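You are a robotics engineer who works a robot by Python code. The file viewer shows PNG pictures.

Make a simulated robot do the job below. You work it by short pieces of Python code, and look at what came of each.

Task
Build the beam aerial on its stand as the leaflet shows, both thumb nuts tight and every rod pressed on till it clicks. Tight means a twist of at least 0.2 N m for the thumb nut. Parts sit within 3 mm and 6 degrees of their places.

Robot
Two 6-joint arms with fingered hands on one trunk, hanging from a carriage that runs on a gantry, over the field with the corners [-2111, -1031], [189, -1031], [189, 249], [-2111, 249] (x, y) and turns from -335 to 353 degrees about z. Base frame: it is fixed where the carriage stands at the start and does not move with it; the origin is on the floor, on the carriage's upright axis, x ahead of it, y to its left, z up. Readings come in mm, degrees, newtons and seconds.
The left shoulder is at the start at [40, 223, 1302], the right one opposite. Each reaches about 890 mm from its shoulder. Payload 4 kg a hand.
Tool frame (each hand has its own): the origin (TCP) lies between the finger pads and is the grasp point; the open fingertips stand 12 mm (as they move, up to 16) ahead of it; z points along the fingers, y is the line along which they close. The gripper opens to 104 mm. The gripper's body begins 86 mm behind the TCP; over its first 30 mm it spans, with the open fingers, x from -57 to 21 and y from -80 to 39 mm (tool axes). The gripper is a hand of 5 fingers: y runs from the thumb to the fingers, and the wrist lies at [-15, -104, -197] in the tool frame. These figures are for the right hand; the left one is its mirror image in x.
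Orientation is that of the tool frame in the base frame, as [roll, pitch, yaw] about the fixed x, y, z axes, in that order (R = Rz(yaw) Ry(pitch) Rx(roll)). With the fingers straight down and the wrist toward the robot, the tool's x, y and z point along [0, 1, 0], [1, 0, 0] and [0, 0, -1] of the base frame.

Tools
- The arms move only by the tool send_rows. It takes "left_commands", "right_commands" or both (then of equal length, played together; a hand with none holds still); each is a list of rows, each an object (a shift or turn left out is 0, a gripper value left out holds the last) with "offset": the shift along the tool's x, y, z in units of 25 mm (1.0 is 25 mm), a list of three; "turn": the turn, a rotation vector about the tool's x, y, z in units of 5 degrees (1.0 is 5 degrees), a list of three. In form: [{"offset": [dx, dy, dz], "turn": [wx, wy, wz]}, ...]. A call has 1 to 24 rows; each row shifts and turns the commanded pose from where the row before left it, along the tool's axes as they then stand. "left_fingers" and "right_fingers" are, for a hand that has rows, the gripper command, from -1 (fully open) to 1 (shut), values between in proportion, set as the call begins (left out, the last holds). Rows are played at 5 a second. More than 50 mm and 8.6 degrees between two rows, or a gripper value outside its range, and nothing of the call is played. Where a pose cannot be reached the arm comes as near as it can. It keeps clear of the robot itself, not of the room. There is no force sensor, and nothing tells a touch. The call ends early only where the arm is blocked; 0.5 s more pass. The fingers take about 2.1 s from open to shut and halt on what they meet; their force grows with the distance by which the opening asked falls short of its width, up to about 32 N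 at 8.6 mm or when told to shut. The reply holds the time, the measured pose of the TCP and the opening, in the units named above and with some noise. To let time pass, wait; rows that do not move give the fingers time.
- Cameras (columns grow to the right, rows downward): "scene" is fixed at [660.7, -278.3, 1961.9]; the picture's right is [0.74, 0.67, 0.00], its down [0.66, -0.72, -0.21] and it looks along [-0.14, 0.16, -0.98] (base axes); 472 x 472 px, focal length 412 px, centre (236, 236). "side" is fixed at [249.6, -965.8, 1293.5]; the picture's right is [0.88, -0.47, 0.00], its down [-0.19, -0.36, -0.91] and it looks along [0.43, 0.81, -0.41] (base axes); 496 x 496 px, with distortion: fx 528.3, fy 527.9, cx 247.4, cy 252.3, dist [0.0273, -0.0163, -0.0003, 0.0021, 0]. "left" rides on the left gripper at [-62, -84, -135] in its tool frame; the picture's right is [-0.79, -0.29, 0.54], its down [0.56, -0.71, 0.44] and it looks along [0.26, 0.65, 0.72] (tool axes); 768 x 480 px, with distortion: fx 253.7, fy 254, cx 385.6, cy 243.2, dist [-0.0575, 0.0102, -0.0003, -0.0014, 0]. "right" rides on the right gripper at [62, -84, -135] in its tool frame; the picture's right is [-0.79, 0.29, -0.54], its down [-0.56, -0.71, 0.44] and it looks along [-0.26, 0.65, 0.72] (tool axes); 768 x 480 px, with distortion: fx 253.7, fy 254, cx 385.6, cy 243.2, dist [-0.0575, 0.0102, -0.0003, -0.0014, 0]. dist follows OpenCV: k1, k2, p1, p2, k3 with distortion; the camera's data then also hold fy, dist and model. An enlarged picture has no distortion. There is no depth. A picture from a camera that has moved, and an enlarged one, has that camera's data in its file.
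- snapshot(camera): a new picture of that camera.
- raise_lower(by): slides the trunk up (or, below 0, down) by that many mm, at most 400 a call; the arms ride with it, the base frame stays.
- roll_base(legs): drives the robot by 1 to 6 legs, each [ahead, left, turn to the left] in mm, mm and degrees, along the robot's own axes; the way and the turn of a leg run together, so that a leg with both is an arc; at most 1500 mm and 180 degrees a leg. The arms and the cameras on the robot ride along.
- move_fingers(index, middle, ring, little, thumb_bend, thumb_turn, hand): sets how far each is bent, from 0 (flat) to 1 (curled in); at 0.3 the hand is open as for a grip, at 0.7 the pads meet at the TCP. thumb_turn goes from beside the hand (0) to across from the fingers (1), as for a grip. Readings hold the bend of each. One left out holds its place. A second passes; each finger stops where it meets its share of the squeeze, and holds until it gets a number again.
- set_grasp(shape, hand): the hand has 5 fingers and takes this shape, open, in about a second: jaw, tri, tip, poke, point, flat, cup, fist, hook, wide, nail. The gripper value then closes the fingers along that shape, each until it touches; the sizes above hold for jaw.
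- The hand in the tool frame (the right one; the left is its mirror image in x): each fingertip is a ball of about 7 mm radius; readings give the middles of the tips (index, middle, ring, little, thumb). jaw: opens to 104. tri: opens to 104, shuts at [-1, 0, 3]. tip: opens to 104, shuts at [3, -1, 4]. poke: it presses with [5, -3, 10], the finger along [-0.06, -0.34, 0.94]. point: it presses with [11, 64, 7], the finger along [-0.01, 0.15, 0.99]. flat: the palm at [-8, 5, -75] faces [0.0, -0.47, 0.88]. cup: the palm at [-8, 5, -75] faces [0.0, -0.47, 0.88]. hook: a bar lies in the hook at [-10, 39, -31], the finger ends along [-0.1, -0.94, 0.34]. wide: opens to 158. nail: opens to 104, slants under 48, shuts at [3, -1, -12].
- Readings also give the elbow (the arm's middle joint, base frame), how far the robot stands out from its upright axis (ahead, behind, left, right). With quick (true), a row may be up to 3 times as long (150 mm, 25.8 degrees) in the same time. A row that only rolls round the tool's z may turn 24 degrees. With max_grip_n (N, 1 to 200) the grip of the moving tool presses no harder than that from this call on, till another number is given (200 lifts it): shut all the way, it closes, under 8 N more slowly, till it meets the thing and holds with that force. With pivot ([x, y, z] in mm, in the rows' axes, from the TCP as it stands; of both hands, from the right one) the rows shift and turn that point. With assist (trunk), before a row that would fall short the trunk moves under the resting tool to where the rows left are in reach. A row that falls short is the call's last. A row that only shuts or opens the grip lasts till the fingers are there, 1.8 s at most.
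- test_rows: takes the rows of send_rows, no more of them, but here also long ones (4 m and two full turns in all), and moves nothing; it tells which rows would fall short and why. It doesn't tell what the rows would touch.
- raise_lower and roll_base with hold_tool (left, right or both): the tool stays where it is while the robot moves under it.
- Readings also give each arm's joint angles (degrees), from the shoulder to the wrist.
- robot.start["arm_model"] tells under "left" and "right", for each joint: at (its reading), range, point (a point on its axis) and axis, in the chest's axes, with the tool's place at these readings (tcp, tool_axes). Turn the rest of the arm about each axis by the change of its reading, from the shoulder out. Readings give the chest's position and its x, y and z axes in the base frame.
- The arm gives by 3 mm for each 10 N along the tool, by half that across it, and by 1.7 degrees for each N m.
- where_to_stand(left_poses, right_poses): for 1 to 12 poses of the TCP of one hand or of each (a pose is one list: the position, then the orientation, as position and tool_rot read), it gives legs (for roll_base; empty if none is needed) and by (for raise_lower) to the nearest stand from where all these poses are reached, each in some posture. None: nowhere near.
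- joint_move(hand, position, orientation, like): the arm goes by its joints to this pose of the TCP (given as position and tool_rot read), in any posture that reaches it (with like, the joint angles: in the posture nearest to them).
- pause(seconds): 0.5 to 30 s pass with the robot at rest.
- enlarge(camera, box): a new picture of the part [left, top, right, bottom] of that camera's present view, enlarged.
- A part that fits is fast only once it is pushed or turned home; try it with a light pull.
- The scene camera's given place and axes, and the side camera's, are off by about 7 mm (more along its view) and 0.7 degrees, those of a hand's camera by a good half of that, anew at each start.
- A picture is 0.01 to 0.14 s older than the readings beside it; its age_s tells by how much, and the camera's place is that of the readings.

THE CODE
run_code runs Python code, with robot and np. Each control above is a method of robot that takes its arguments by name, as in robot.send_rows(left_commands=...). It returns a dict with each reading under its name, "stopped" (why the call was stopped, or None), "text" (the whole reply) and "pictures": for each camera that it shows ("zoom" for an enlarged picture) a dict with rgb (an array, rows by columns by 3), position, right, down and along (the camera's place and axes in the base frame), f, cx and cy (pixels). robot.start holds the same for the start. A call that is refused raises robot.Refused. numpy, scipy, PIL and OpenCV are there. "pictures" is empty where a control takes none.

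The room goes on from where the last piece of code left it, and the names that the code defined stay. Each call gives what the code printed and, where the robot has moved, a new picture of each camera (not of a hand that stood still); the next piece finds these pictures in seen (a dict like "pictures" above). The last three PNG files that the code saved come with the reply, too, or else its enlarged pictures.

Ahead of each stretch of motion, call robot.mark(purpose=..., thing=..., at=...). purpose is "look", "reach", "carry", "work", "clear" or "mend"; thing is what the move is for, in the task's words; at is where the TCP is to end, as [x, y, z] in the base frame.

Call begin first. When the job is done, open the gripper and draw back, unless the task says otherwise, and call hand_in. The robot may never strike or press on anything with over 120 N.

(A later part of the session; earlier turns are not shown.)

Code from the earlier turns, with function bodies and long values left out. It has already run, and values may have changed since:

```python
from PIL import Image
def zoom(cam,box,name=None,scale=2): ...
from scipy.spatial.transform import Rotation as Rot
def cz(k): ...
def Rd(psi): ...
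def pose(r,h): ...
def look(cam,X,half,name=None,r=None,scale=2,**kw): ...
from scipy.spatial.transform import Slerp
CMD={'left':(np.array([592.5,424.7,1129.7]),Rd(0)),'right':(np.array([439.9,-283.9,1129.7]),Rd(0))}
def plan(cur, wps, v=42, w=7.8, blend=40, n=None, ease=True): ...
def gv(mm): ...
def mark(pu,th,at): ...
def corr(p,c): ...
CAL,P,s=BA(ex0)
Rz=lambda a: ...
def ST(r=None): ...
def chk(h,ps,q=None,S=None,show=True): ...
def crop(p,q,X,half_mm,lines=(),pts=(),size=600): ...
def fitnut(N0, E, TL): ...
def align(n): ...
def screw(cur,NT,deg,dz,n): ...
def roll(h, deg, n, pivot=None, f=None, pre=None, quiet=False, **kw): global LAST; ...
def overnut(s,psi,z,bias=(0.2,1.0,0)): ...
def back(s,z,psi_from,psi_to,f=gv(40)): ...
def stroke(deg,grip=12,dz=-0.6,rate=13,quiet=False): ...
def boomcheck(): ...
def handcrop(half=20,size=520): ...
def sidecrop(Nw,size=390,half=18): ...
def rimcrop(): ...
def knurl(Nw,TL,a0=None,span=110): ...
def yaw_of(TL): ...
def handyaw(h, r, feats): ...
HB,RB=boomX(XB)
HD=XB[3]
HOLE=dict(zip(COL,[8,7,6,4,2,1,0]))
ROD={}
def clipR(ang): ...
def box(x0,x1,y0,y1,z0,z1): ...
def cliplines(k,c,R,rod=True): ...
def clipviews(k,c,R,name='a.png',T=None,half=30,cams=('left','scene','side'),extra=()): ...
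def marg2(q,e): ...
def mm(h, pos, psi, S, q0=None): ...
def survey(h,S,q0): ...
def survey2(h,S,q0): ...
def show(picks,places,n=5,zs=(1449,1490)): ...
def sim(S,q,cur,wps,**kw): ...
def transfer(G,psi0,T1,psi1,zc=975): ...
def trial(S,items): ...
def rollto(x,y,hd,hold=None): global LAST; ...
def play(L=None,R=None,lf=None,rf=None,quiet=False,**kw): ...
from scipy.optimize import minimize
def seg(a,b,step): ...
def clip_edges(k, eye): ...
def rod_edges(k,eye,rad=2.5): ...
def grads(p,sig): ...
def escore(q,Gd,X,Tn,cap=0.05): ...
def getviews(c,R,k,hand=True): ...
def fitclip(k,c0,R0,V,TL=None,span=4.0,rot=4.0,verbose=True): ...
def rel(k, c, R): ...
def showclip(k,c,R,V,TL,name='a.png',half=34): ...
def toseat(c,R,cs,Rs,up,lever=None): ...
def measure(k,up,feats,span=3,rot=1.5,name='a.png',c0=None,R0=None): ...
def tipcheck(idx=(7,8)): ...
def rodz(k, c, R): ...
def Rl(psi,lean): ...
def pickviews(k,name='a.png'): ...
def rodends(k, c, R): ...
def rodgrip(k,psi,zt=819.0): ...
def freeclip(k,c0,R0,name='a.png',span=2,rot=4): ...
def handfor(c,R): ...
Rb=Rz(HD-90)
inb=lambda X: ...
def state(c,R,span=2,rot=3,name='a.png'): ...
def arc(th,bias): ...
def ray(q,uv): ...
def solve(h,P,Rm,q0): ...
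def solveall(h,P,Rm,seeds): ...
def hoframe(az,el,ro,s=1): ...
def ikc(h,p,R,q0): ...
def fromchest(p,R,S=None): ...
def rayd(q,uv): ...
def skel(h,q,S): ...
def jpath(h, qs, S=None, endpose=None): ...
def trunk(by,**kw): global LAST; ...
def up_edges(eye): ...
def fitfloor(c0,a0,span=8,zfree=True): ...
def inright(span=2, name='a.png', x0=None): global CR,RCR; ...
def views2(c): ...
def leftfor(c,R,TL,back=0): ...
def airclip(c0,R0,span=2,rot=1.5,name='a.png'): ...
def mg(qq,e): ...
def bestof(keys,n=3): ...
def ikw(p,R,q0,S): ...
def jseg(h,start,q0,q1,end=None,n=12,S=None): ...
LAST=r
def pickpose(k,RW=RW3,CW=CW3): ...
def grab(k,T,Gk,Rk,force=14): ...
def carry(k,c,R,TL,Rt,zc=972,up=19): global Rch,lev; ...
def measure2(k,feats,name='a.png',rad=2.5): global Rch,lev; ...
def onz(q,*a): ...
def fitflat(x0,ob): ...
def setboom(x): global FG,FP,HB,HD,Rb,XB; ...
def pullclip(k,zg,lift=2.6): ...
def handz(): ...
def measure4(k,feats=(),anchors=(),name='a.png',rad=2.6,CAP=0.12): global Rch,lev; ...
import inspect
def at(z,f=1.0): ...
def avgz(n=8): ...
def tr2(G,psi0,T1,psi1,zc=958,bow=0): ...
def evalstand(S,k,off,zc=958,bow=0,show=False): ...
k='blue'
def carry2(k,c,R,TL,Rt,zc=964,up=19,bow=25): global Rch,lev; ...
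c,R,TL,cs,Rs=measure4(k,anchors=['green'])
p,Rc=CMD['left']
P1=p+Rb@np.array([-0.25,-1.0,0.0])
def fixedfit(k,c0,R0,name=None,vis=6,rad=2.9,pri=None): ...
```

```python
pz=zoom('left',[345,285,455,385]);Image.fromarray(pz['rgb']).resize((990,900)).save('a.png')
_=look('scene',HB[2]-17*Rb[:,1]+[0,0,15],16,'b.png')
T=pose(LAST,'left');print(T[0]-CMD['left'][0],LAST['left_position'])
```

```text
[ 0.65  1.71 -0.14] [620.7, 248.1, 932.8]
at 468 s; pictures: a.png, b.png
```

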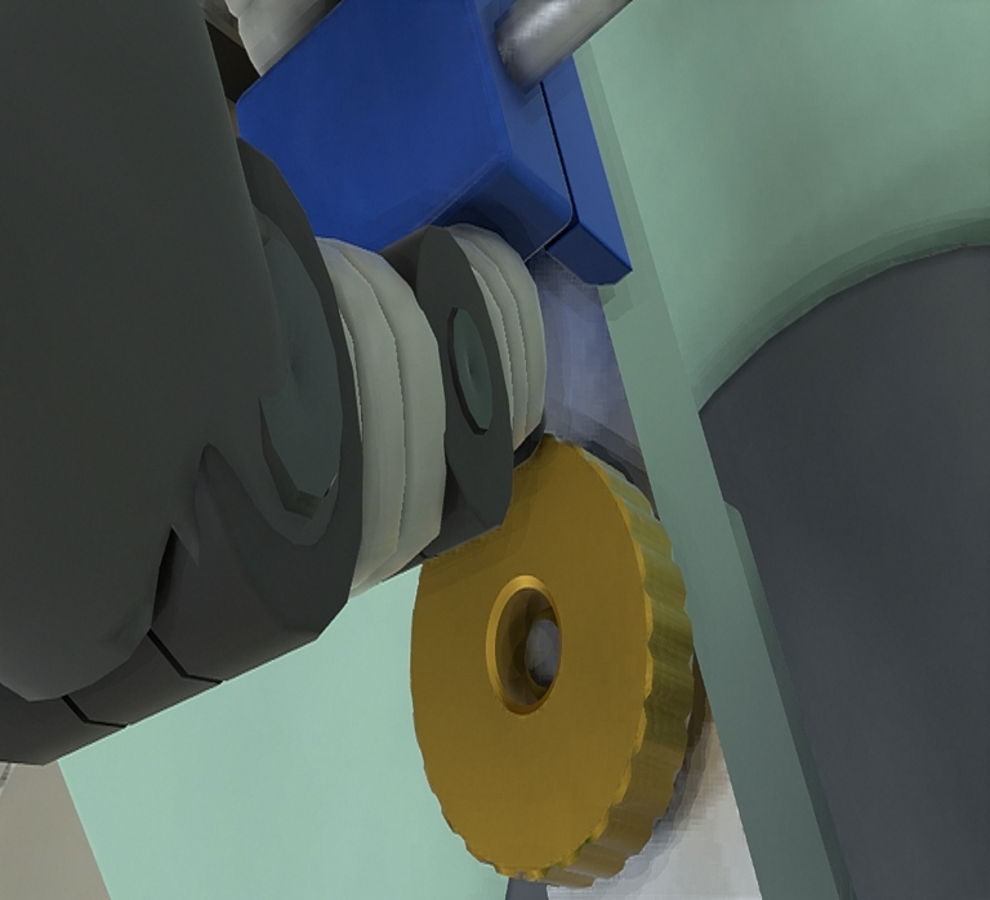

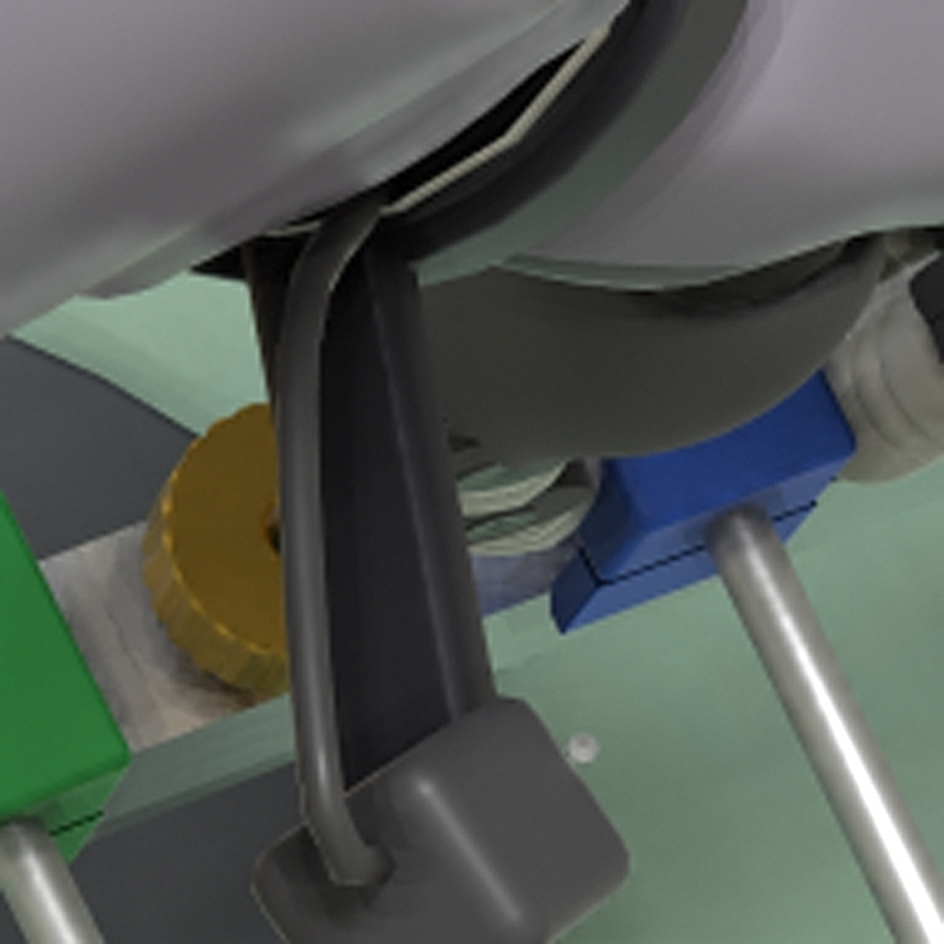

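```python
p,Rc=CMD['left']
mark('carry','blue rod',p+[0,0,2])
r=robot.move_fingers(index=0.628,middle=0.628,thumb_bend=0.606,hand='left');LAST=r;print(r['left_bend'],r['left_fingertips'])
print(rodends(k,cs+[0,0,5],Rs))
r=play(L=[(p+[0,0,d],Rc) for d in(0.7,1.4,2.0)],quiet=True)
print(rodends(k,cs+[0,0,2],Rs),r['left_bend'],r['left_position'])
_=look('side',HB[2]+[0,0,16],30,'b.png')
pz=zoom('left',[335,255,455,375]);Image.fromarray(pz['rgb']).save('a.png')
```

```text
[0.62, 0.63, 0.98, 0.99, 0.6, 1.0] [[-7.0, 15.8, 5.0], [11.0, 16.6, 4.1], [27.9, -6.2, -60.7], [42.4, -9.7, -66.1], [0.3, -19.2, 1.8]]
z 5.90 tilt 3.00 ends 1.89 9.91
z 4.40 tilt 2.50 ends 1.06 7.74 [0.62, 0.63, 0.98, 0.99, 0.59, 1.0] [620.2, 246.9, 934.9]
at 471 s; pictures: scene, left, side, b.png, a.png
```

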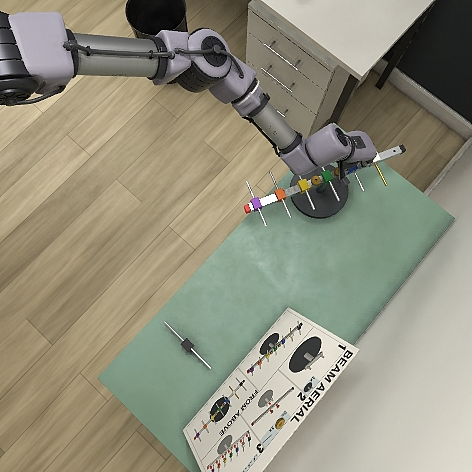

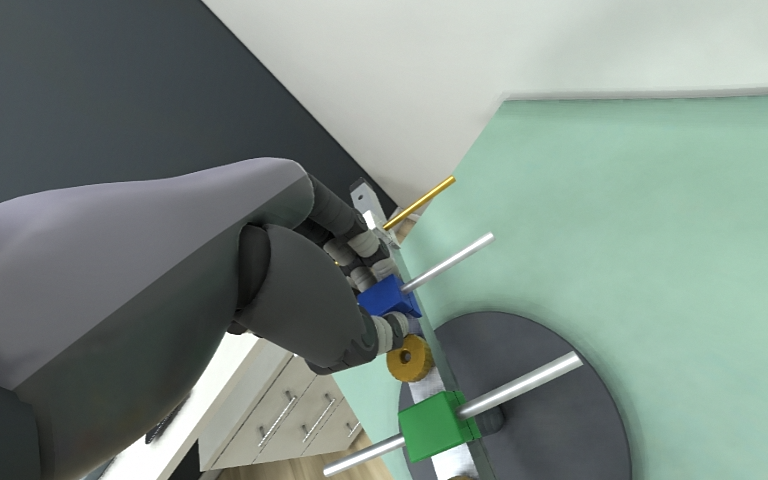

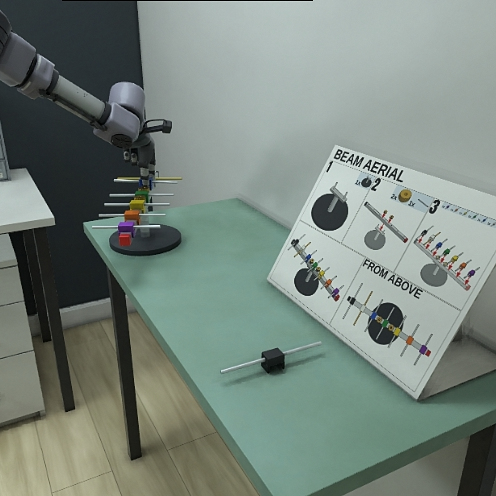

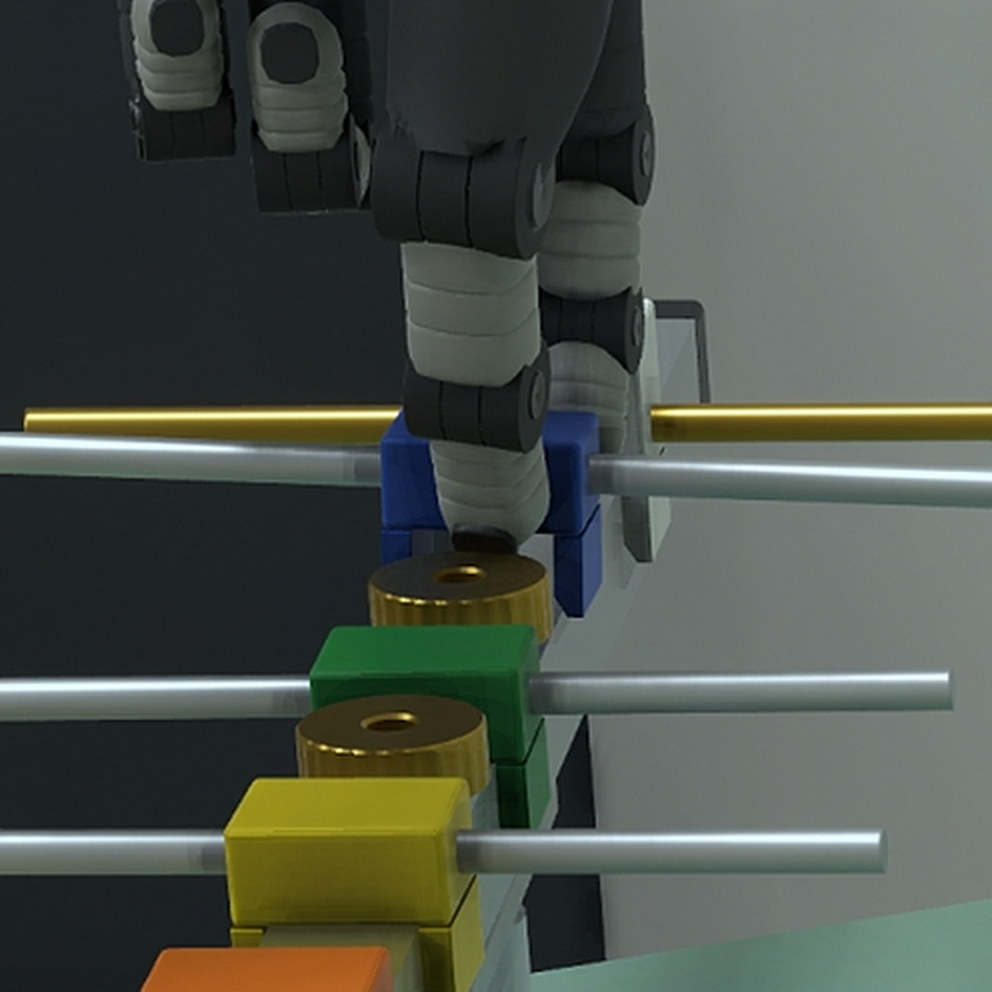

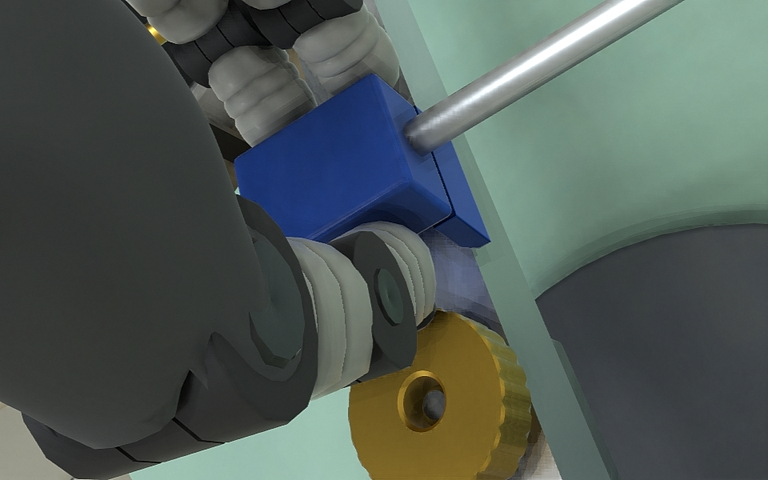

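```python
print(LAST['left_fingertips'],LAST['left_bend'])
R0_=Rs@Rot.from_rotvec([0,np.radians(-3),0]).as_matrix()
cf,Rf=fixedfit('blue',cs+[0,0,12],R0_,'a.png')
T=pose(LAST,'left');t=T[0]+np.array(LAST['left_fingertips'])@T[1].T;print([(Rb.T@(t[i]-HB[2])).round(1) for i in(0,1,4)])
```

```text
[[-7.3, 17.5, 5.3], [11.0, 16.6, 4.1], [27.9, -6.2, -60.7], [42.4, -9.7, -66.1], [0.3, -19.2, 1.8]] [0.62, 0.63, 0.98, 0.99, 0.59, 1.0]
blue 189.0 origin [ 0.15  0.54 12.24] peg [-0.53 -0.71] turn [-4.77  2.61  0.29]
blue 189.0 origin [ 0.15  0.54 12.24] peg [-0.53 -0.71] turn [-4.77  2.61  0.29]
blue 189.0 origin [ 0.15  0.54 12.24] peg [-0.53 -0.71] turn [-4.77  2.61  0.29]
[array([10.2, 19.9, 21. ]), array([-8.1, 18.7, 22.4]), array([  2.9, -17. ,  22.9])]
at 471 s; pictures: a.png
```

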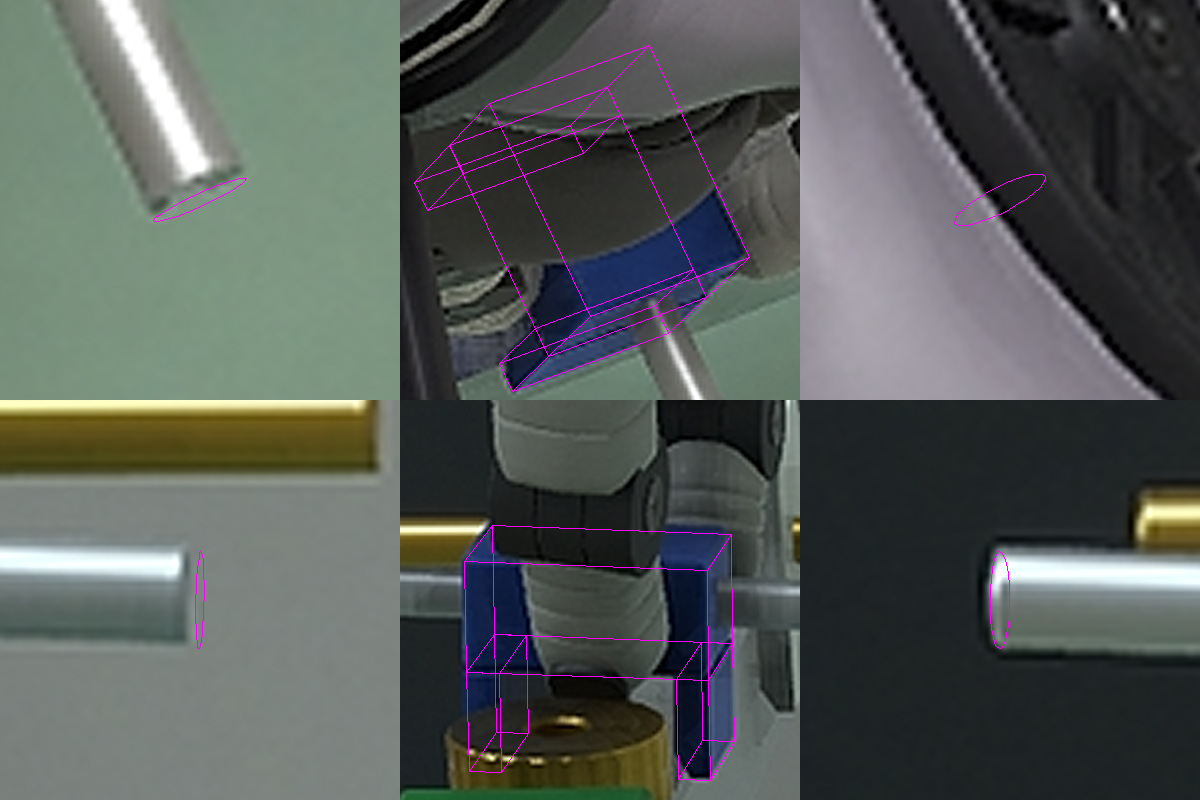

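```python
r=robot.move_fingers(index=0.618,middle=0.614,thumb_bend=0.588,hand='left');LAST=r;print(r['left_bend'],r['left_fingertips'],r['left_position'])
print(rodends(k,cs,Rs))
_=look('side',HB[2]+[0,0,16],30,'b.png')
pz=zoom('left',[335,255,455,375]);Image.fromarray(pz['rgb']).save('a.png')
```

```text
[0.6, 0.61, 0.98, 0.99, 0.6, 1.0] [[-6.6, 19.0, 5.4], [10.5, 17.3, 3.7], [27.9, -6.2, -60.7], [42.4, -9.7, -66.1], [0.3, -19.2, 1.8]] [620.3, 247.0, 935.3]
z 1.10 tilt 0.00 ends 1.10 1.10
at 472 s; pictures: scene, side, b.png, a.png
```

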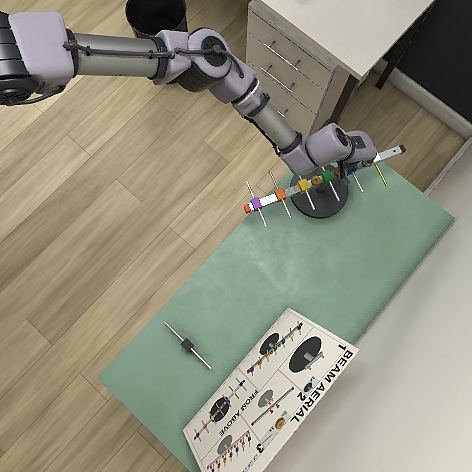

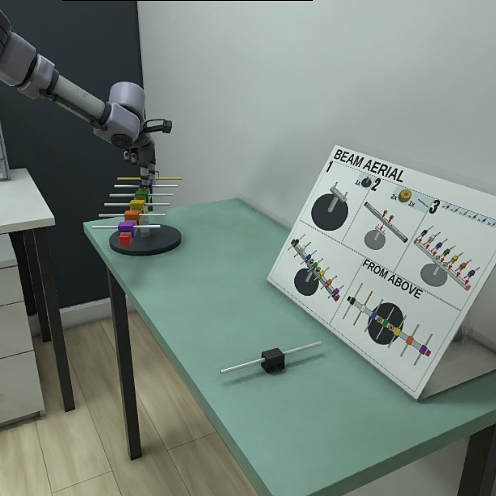

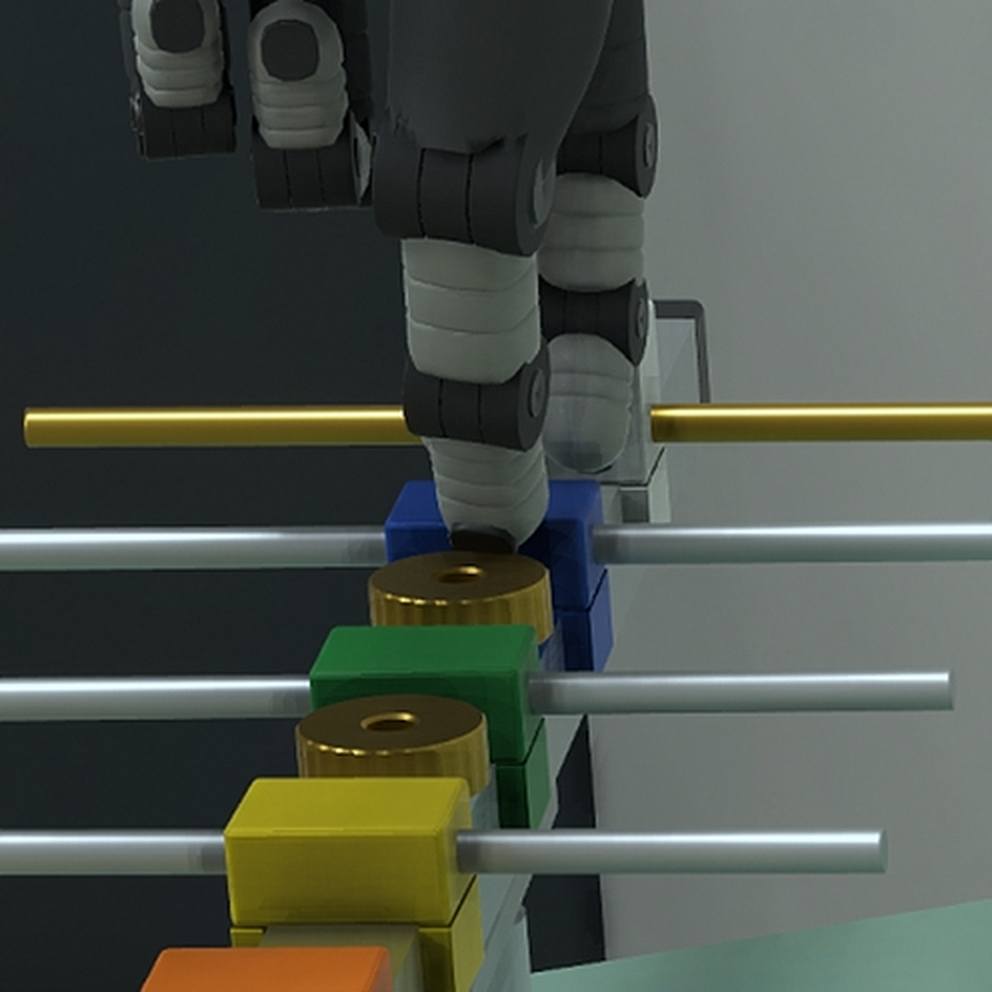

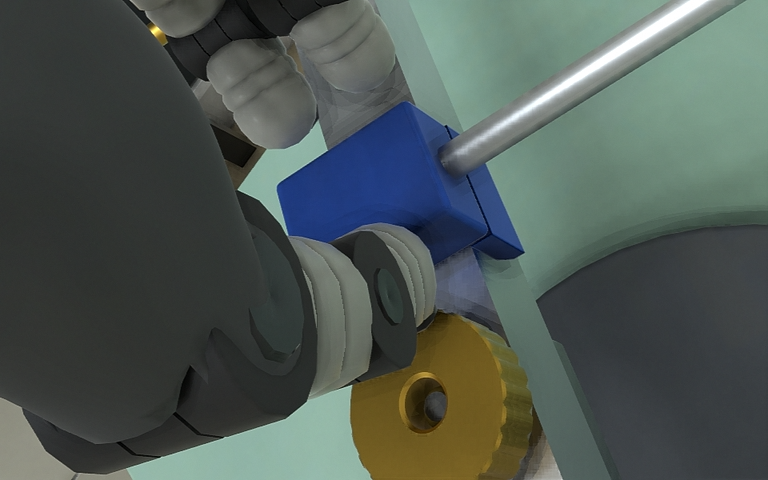

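```python
p,Rc=CMD['left'];R1=Rd(HD);sl=Slerp([0,1],Rot.from_matrix([Rc,R1]))
Pxy=cs-R1@np.array([1.5,0,0])
def at(z,f=1.0): return (np.r_[(p*(1-f)+Pxy*f)[:2],z],sl(f).as_matrix())
mark('work','blue rod',at(930)[0])
r=play(L=[at(939,0.3),at(942.5,0.8),at(943)],quiet=True)
print(r['left_position'],rodends(k,cs,Rs))
r=play(L=[at(z) for z in (943,943,941.5,938.5,935.5,932,930)],lf=gv(3),max_grip_n=30,quiet=True)
print(r['left_position'],r['left_shape'],r['left_fingertips'],'pressed',rodends(k,cs,Rs),rodends(k,cs,Rs))
_=look('side',cs,40,'b.png')
```

```text
[618.7, 246.6, 942.1] z 1.10 tilt 0.00 ends 1.10 1.10
[620.0, 247.8, 935.2] tri [[-5.9, 6.4, 3.7], [10.7, 6.9, 2.9], [26.6, -7.0, -55.0], [41.6, -10.1, -60.9], [0.8, -10.7, 3.5]] pressed z -0.10 tilt 0.30 ends -0.50 0.30 z -0.10 tilt 0.30 ends -0.50 0.30
at 476 s; pictures: scene, left, side, b.png
```

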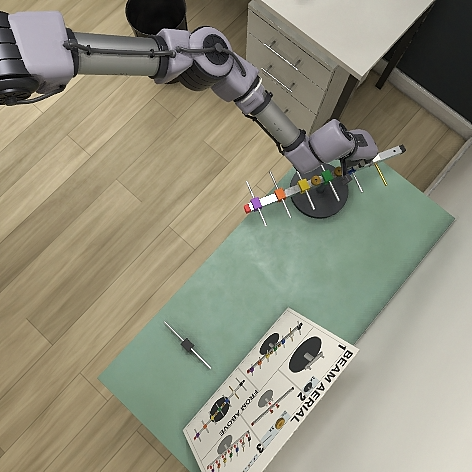

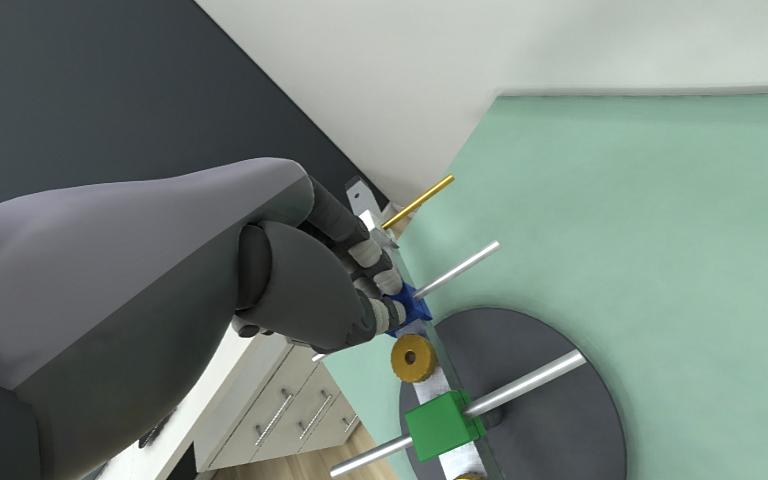

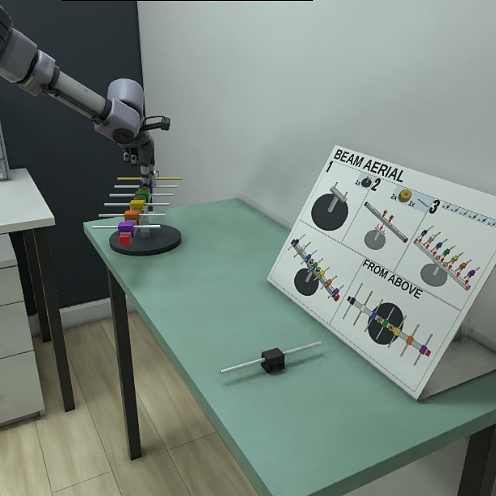

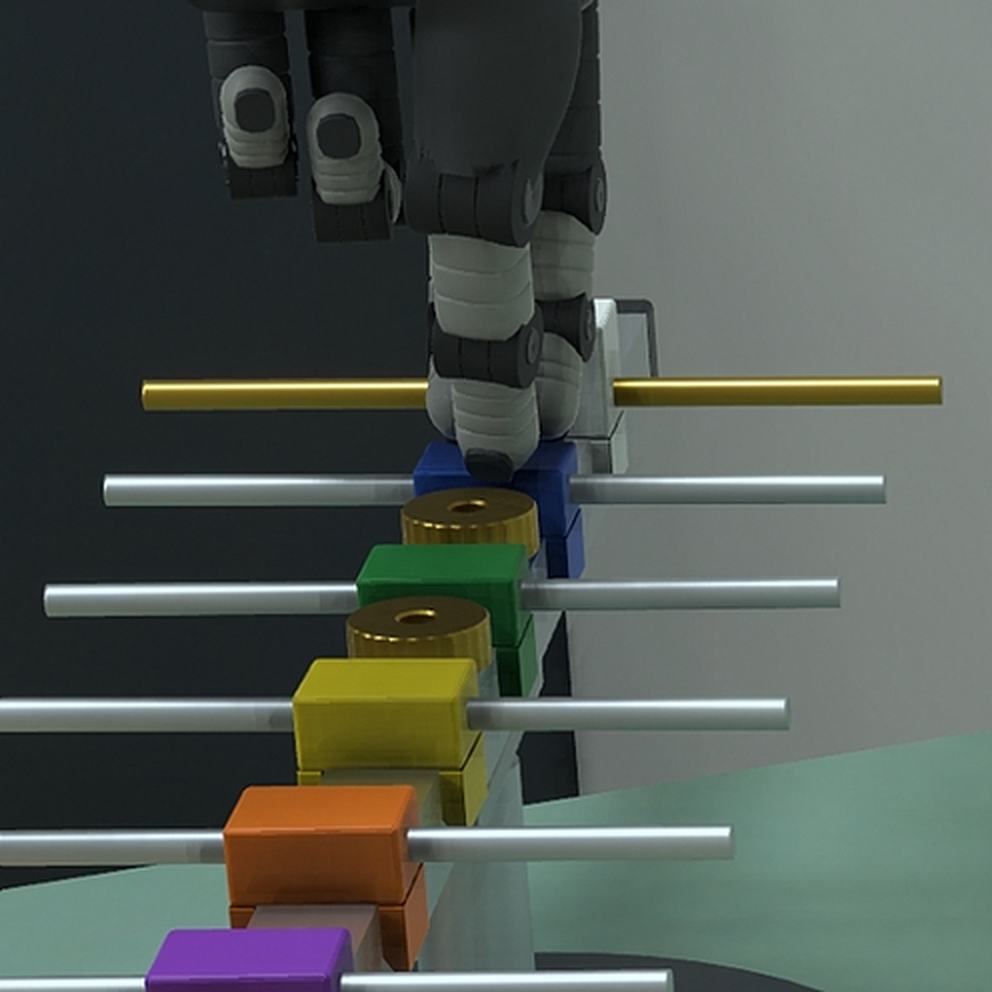

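```python
p,Rc=CMD['left'];ex=Rc[:,0].copy();ex[2]=0
dv=33*ex+1.2*Rb[:,1]
ps=[(np.r_[p[:2],936],Rc),(np.r_[p[:2],942],Rc)]+[(np.r_[(p+f*dv)[:2],z],Rc) for f,z in ((0.35,943),(0.75,942),(1,938),(1,931),(1,924),(1,919.5))]
Q,E=chk('left',ps);assert max(E)<1
mark('reach','blue rod',ps[-1][0])
r=play(L=ps,lf=gv(21),quiet=True)
T=pose(LAST,'left');t=T[0]+np.array(LAST['left_fingertips'])@T[1].T
print(T[0],[(Rb.T@(t[i]-cs)).round(1) for i in (0,1,4)],rodends(k,cs,Rs))
p_=look('side',cs+20*ex,40,'b.png')
pz=zoom('left',[315,215,475,375]);Image.fromarray(pz['rgb']).save('a.png')
```

```text
left 8 rows; max err 0.0 min margin [ 30.  82.  53. 130.  72.  74.] min|J6| 38.0 max step 5.0 end [-28.  60.  55.  31. -38.  92.]
[589.2 260.8 920.1] [array([-23.4,  18.5,  -0.7]), array([-41.5,  18.6,  -0.2]), array([-31.6, -17.7,   1.1])] z 0.00 tilt 0.10 ends -0.13 0.13
at 478 s; pictures: scene, left, side, b.png, a.png
```

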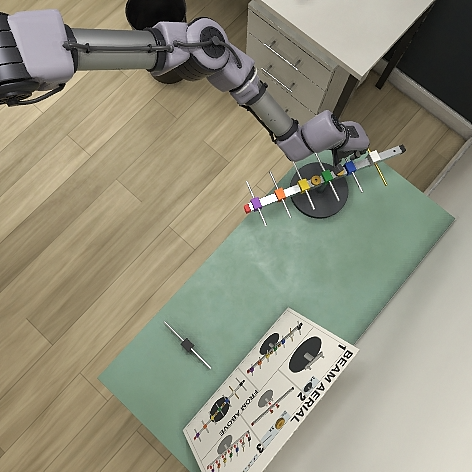

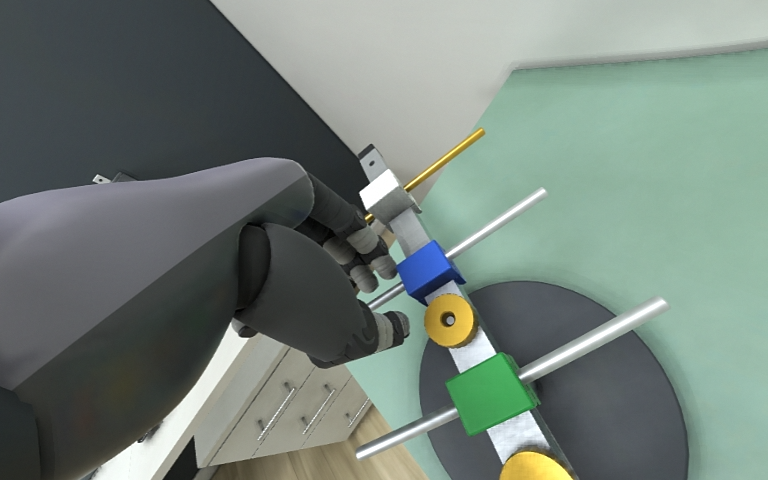

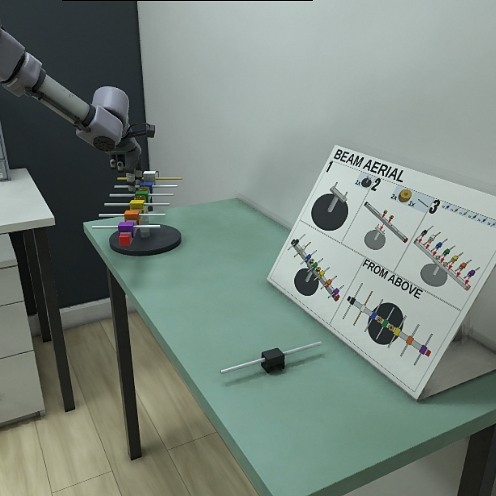

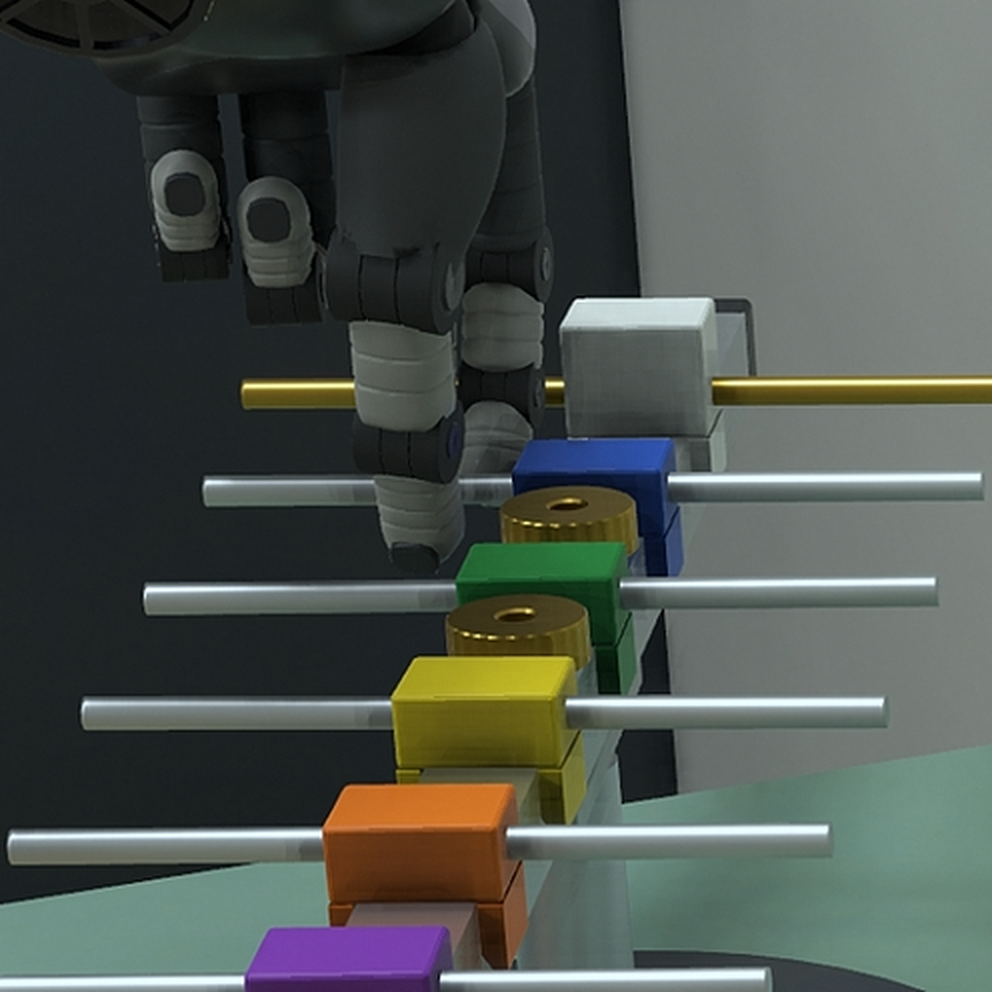

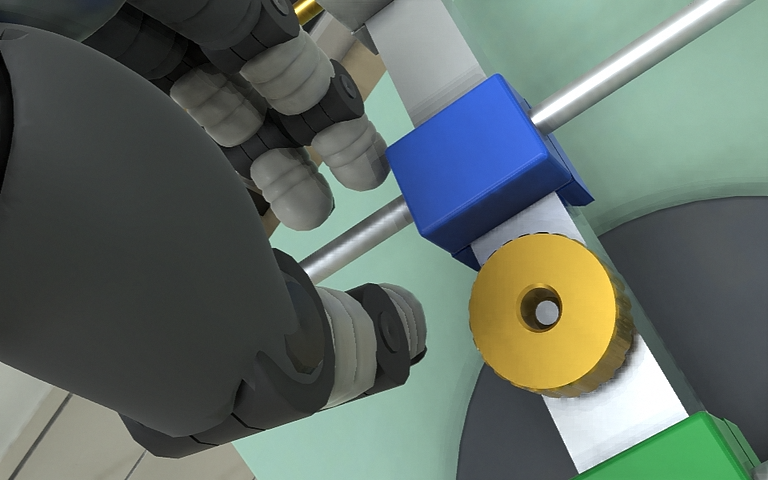

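```python
p,Rc=CMD['left'];p=p+[0,0,0.7]
mark('work','blue rod',p+[0,0,2.1])
r=play(L=[(p,Rc)]*5,lf=1,max_grip_n=7.5,quiet=True)
z0=avgz();print('closed',LAST['left_finger_gap'],LAST['left_position'],rodends(k,cs,Rs))
r=play(L=[(p+[0,0,d],Rc) for d in (0.7,1.4,2.1)],quiet=True)
z1=avgz();print('hand rose',z1-z0,LAST['left_position'],LAST['left_finger_gap'],rodends(k,cs,Rs),rodends(k,cs,Rs))
_=look('side',cs+20*ex,40,'b.png')
pz=zoom('left',[315,215,475,375]);Image.fromarray(pz['rgb']).save('a.png')
```

```text
closed 0.1 [589.8, 260.9, 920.7] z 0.00 tilt 0.10 ends -0.13 0.13
hand rose [-0.5  0.2  0.6] [589.1, 260.6, 920.8] 0.1 z 0.00 tilt 0.10 ends -0.13 0.13 z 0.00 tilt 0.10 ends -0.13 0.13
at 480 s; pictures: scene, left, side, b.png, a.png
```

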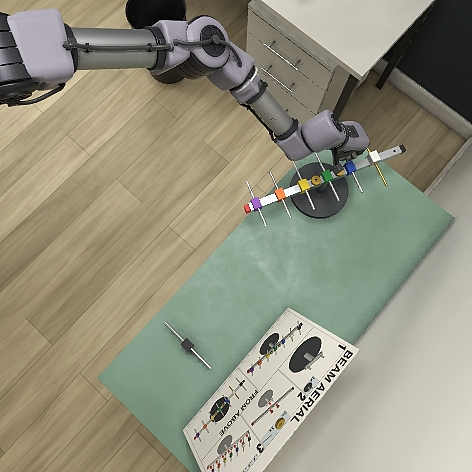

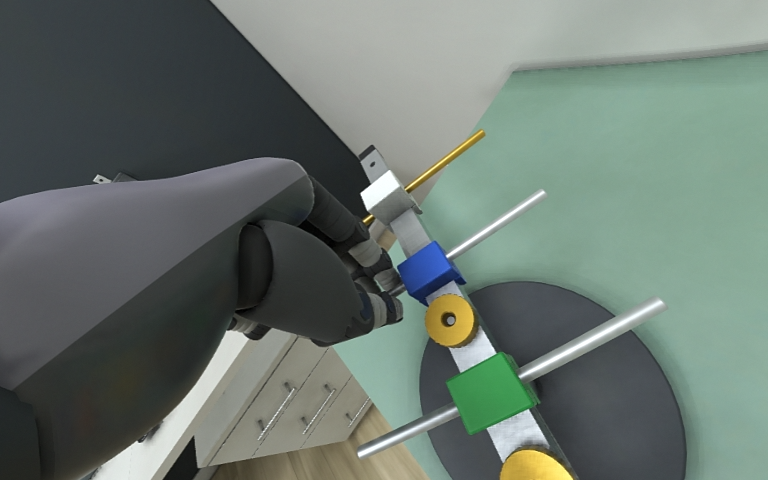

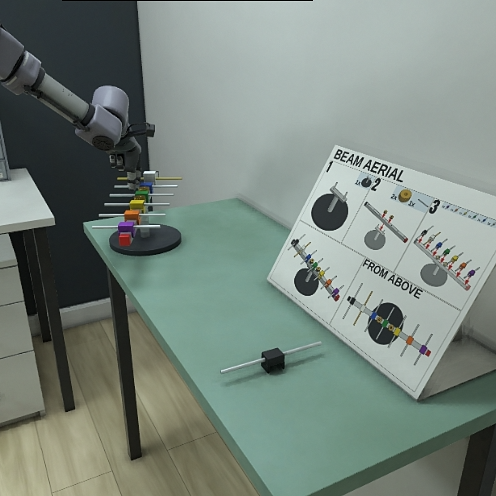

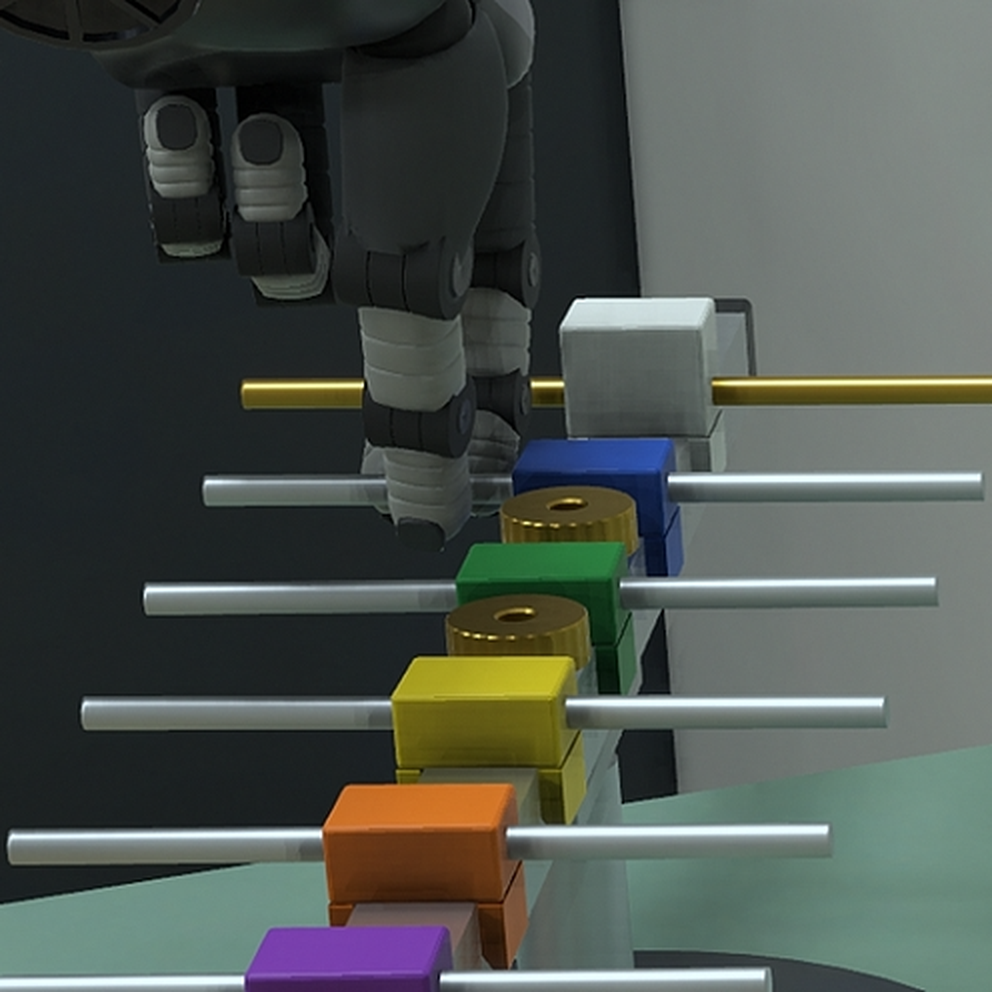

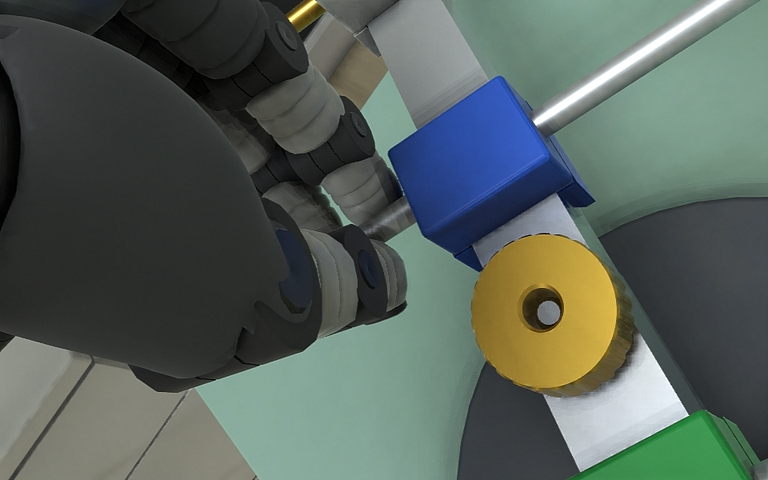

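```python
res=[]
for x in(50,70,90,110):
    for y in(-280,-250,-220):
        for hd in(-30,-33,-36,-40):
            e=evalstand((x,y,hd,1449),'black',0,zc=966,bow=30)
            sc_=min(e['mg'][0]-8,e['J2']-2,e['elb'][2]-43,e['J6']-25,22-e['step'])-e['err']
            res.append((sc_,(x,y,hd),e))
res.sort(key=lambda t:-t[0])
for r_ in res[:8]:print(r_)
print(LAST['right_position'],LAST['right_elbow'],LAST['stands out'],LAST['robot x, y, heading'])
```

```text
(6.0, (70, -250, -30), {'err': 0.0, 'mg': [22.0, 20.0, 43.0, 131.0, 43.0, 67.0], 'J2': 8.0, 'elb': [56.0, 51.0, 51.0], 'J6': 39.0, 'step': 14.0, 'q1': [-13.0, 55.0, 51.0, 25.0, -46.0, 85.0]})
(5.0, (50, -220, -33), {'err': 0.0, 'mg': [21.0, 21.0, 44.0, 130.0, 46.0, 63.0], 'J2': 10.0, 'elb': [48.0, 54.0, 48.0], 'J6': 42.0, 'step': 13.0, 'q1': [-16.0, 56.0, 54.0, 26.0, -48.0, 90.0]})
(4.0, (70, -220, -30), {'err': 0.0, 'mg': [26.0, 17.0, 42.0, 133.0, 45.0, 68.0], 'J2': 6.0, 'elb': [50.0, 59.0, 50.0], 'J6': 46.0, 'step': 13.0, 'q1': [-16.0, 55.0, 59.0, 23.0, -50.0, 91.0]})
(2.0, (50, -250, -33), {'err': 0.0, 'mg': [15.0, 24.0, 43.0, 128.0, 44.0, 60.0], 'J2': 12.0, 'elb': [55.0, 45.0, 45.0], 'J6': 34.0, 'step': 15.0, 'q1': [-11.0, 56.0, 45.0, 28.0, -43.0, 82.0]})
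(-1.0, (50, -250, -30), {'err': 0.0, 'mg': [32.0, 21.0, 40.0, 129.0, 44.0, 80.0], 'J2': 10.0, 'elb': [49.0, 42.0, 42.0], 'J6': 42.0, 'step': 13.0, 'q1': [-2.0, 53.0, 42.0, 23.0, -45.0, 78.0]})
(-1.0, (50, -220, -30), {'err': 0.0, 'mg': [36.0, 18.0, 40.0, 131.0, 46.0, 76.0], 'J2': 7.0, 'elb': [42.0, 52.0, 42.0], 'J6': 48.0, 'step': 13.0, 'q1': [-8.0, 53.0, 52.0, 21.0, -50.0, 85.0]})
(-3.0, (70, -280, -30), {'err': 0.0, 'mg': [17.0, 23.0, 38.0, 127.0, 41.0, 65.0], 'J2': 10.0, 'elb': [61.0, 40.0, 40.0], 'J6': 32.0, 'step': 15.0, 'q1': [-5.0, 55.0, 40.0, 28.0, -41.0, 76.0]})
(-15.0, (50, -280, -33), {'err': 0.0, 'mg': [10.0, 27.0, 26.0, 124.0, 43.0, 56.0], 'J2': 15.0, 'elb': [60.0, 28.0, 28.0], 'J6': 26.0, 'step': 17.0, 'q1': [2.0, 54.0, 28.0, 30.0, -37.0, 68.0]})
[360.3, -759.0, 1348.1] [76.9, -844.4, 1225.4] [522.0, 96.0, 898.0, 436.0] [29.2, -399.9, -30.3]
at 480 s; pictures: none, as the robot has not moved
```

```python
p,Rc=CMD['left'];csb,Rsb=cs.copy(),Rs.copy();k='black';Gk,Rk=pickpose(k)
sl=Slerp([0,1],Rot.from_matrix([Rc,Rk]))
Pm=np.array([620,-150,945.]);Rm=sl(0.66).as_matrix()
ps=plan((p,Rc),[(np.r_[p[:2],958],Rc),(np.array([622,150,964.]),sl(0.14).as_matrix()),(np.array([632,0,960.]),sl(0.4).as_matrix()),(Pm,Rm)],v=[16,34,40,40],blend=18)
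Q,E=chk('left',ps)
S1=np.array([[70,-250,-30,1449.]]);q=Q[-1]
for f in np.linspace(0,1,5):
    Qs,Es=chk('left',[(Pm,Rm)],q=q,S=ST()*(1-f)+S1*f,show=False);q=Qs[0];print(q.round(),round(Es[0],1))
ps2=plan((Pm,Rm),[(np.r_[Gk[:2]+[2,30],885],Rk),(Gk+[0,0,45],Rk),(Gk+[0,0,19],Rk)],v=[42,26,16],blend=30)
Q2,E2=chk('left',ps2,q=q,S=S1);print('J2 margin',(Q2[:,1]-np.interp(Q2[:,0],[10,46],[-10,-14])).min().round())
assert max(E)<1 and max(E2)<1
mark('clear','blue rod',Pm)
r=play(L=[CMD['left']],lf=gv(24),max_grip_n=30,quiet=True)
r=play(L=ps,quiet=True)
print('blue',rodends('blue',csb,Rsb))
mark('reach','black rod',Gk+[0,0,19])
r=rollto(70,-250,-30,hold='left')
ps2=plan(CMD['left'],[(np.r_[Gk[:2]+[2,30],885],Rk),(Gk+[0,0,45],Rk),(Gk+[0,0,19],Rk)],v=[42,26,16],blend=30)
Q2,E2=chk('left',ps2);assert max(E2)<1
r=play(L=ps2,lf=gv(36),quiet=True)
T=pickviews(k)
```

```text
left 17 rows; max err 8.9 min margin [  0.  62.  43. 112.  77.  30.] min|J6| 19.0 max step 21.0 end [-26.  55. 101.  52. -32.   0.]
[-26.  55. 101.  52. -32.   0.] 0.0
[-22.  48. 104.  44. -39.   3.] 0.0
[-19.  41. 107.  38. -46.   3.] 0.0
[-16.  33. 109.  31. -52.   1.] 0.0
[-12.  25. 110.  25. -57.  -1.] 0.0
left 11 rows; max err 0.0 min margin [ 56.  20.  35. 128.  40. 101.] min|J6| 58.0 max step 11.0 end [ 21.  -2.  63.  35. -67. -71.]
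J2 margin 8.0
Traceback (most recent call last):
  File "code211", line 11, in <module>
    assert max(E)<1 and max(E2)<1
           ^^^^^^^^^^^^^^^^^^^^^^
AssertionError
at 480 s; pictures: none, as the robot has not moved
```

```python
for x1,x2,f1,f2,fm in[(645,655,0.1,0.3,0.55),(650,660,0.05,0.25,0.5),(640,650,0.0,0.2,0.5),(650,660,0.14,0.4,0.66)]:
    Pm=np.array([635,-150,940.]);Rm=sl(fm).as_matrix()
    ps=plan((p,Rc),[(np.r_[p[:2],955],Rc),(np.array([x1,160,958.]),sl(f1).as_matrix()),(np.array([x2,0,952.]),sl(f2).as_matrix()),(Pm,Rm)],v=[16,34,40,40],blend=18)
    Q,E=chk('left',ps)
```

```text
left 16 rows; max err 0.0 min margin [ 22.  70.  44. 129.  74.  67.] min|J6| 36.0 max step 12.0 end [-22.  47. 100.  31. -39.  24.]
left 16 rows; max err 0.0 min margin [ 24.  67.  44. 129.  65.  67.] min|J6| 38.0 max step 10.0 end [-21.  44. 100.  22. -42.  34.]
left 17 rows; max err 0.0 min margin [ 24.  67.  44. 129.  59.  66.] min|J6| 38.0 max step 10.0 end [-21.  44. 100.  22. -42.  34.]
left 17 rows; max err 0.0 min margin [ 22.  76.  47. 109.  77.  68.] min|J6| 25.0 max step 14.0 end [-21.  53.  97.  55. -35.  -5.]
at 480 s; pictures: none, as the robot has not moved
```

```python
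Pm=np.array([635,-150,940.]);Rm=sl(0.55).as_matrix()
ps=plan((p,Rc),[(np.r_[p[:2],957],Rc),(np.array([645,160,960.]),sl(0.1).as_matrix()),(np.array([655,0,953.]),sl(0.3).as_matrix()),(Pm,Rm)],v=[16,34,40,40],blend=18)
Q,E=chk('left',ps);q=Q[-1]
for f in np.linspace(0,1,5):
    Qs,Es=chk('left',[(Pm,Rm)],q=q,S=ST()*(1-f)+S1*f,show=False);q=Qs[0];print(q.round(),round(Es[0],1))
assert max(E)<1
mark('clear','blue rod',Pm)
r=play(L=[CMD['left']],lf=gv(24),max_grip_n=30,quiet=True)
r=play(L=ps,quiet=True)
print('blue',rodends('blue',csb,Rsb))
mark('reach','black rod',Gk+[0,0,19])
r=rollto(70,-250,-30,hold='left')
ps2=plan(CMD['left'],[(np.r_[Gk[:2]+[2,30],885],Rk),(Gk+[0,0,45],Rk),(Gk+[0,0,19],Rk)],v=[42,26,16],blend=30)
Q2,E2=chk('left',ps2);assert max(E2)<1
r=play(L=ps2,lf=gv(36),quiet=True)
T=pickviews(k)
```

```text
left 16 rows; max err 0.0 min margin [ 21.  70.  44. 129.  74.  66.] min|J6| 36.0 max step 12.0 end [-22.  47. 100.  31. -39.  24.]
[-22.  47. 100.  31. -39.  24.] 0.0
[-19.  40. 103.  25. -45.  23.] 0.0
[-15.  33. 105.  20. -50.  21.] 0.0
[-12.  26. 106.  14. -55.  19.] 0.0
[-10.  18. 107.   9. -59.  16.] 0.0
blue z 0.00 tilt 0.10 ends -0.13 0.13
stopped None [[  71.2 -251.1  -29.9 1447.9]] [634.3, -150.9, 938.6] [399.0, -611.2, 1348.3]
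left 13 rows; max err 0.0 min margin [ 57.  20.  38. 129.  40. 102.] min|J6| 59.0 max step 10.0 end [ 20.  -3.  64.  34. -67. -70.]
hand [ 601.93 -389.73  841.32] shift [ 0.23 -2.13 -0.08] hand-cmd [ 0.74 -0.48 -1.78]
tips on clip (along rod, across, below top): [(np.float64(-8.3), np.float64(-25.7), np.float64(-13.5)), (np.float64(9.5), np.float64(-25.6), np.float64(-13.2)), (np.float64(-1.2), np.float64(25.4), np.float64(-12.6))]
at 492 s; pictures: scene, right, left, side, a.png
```

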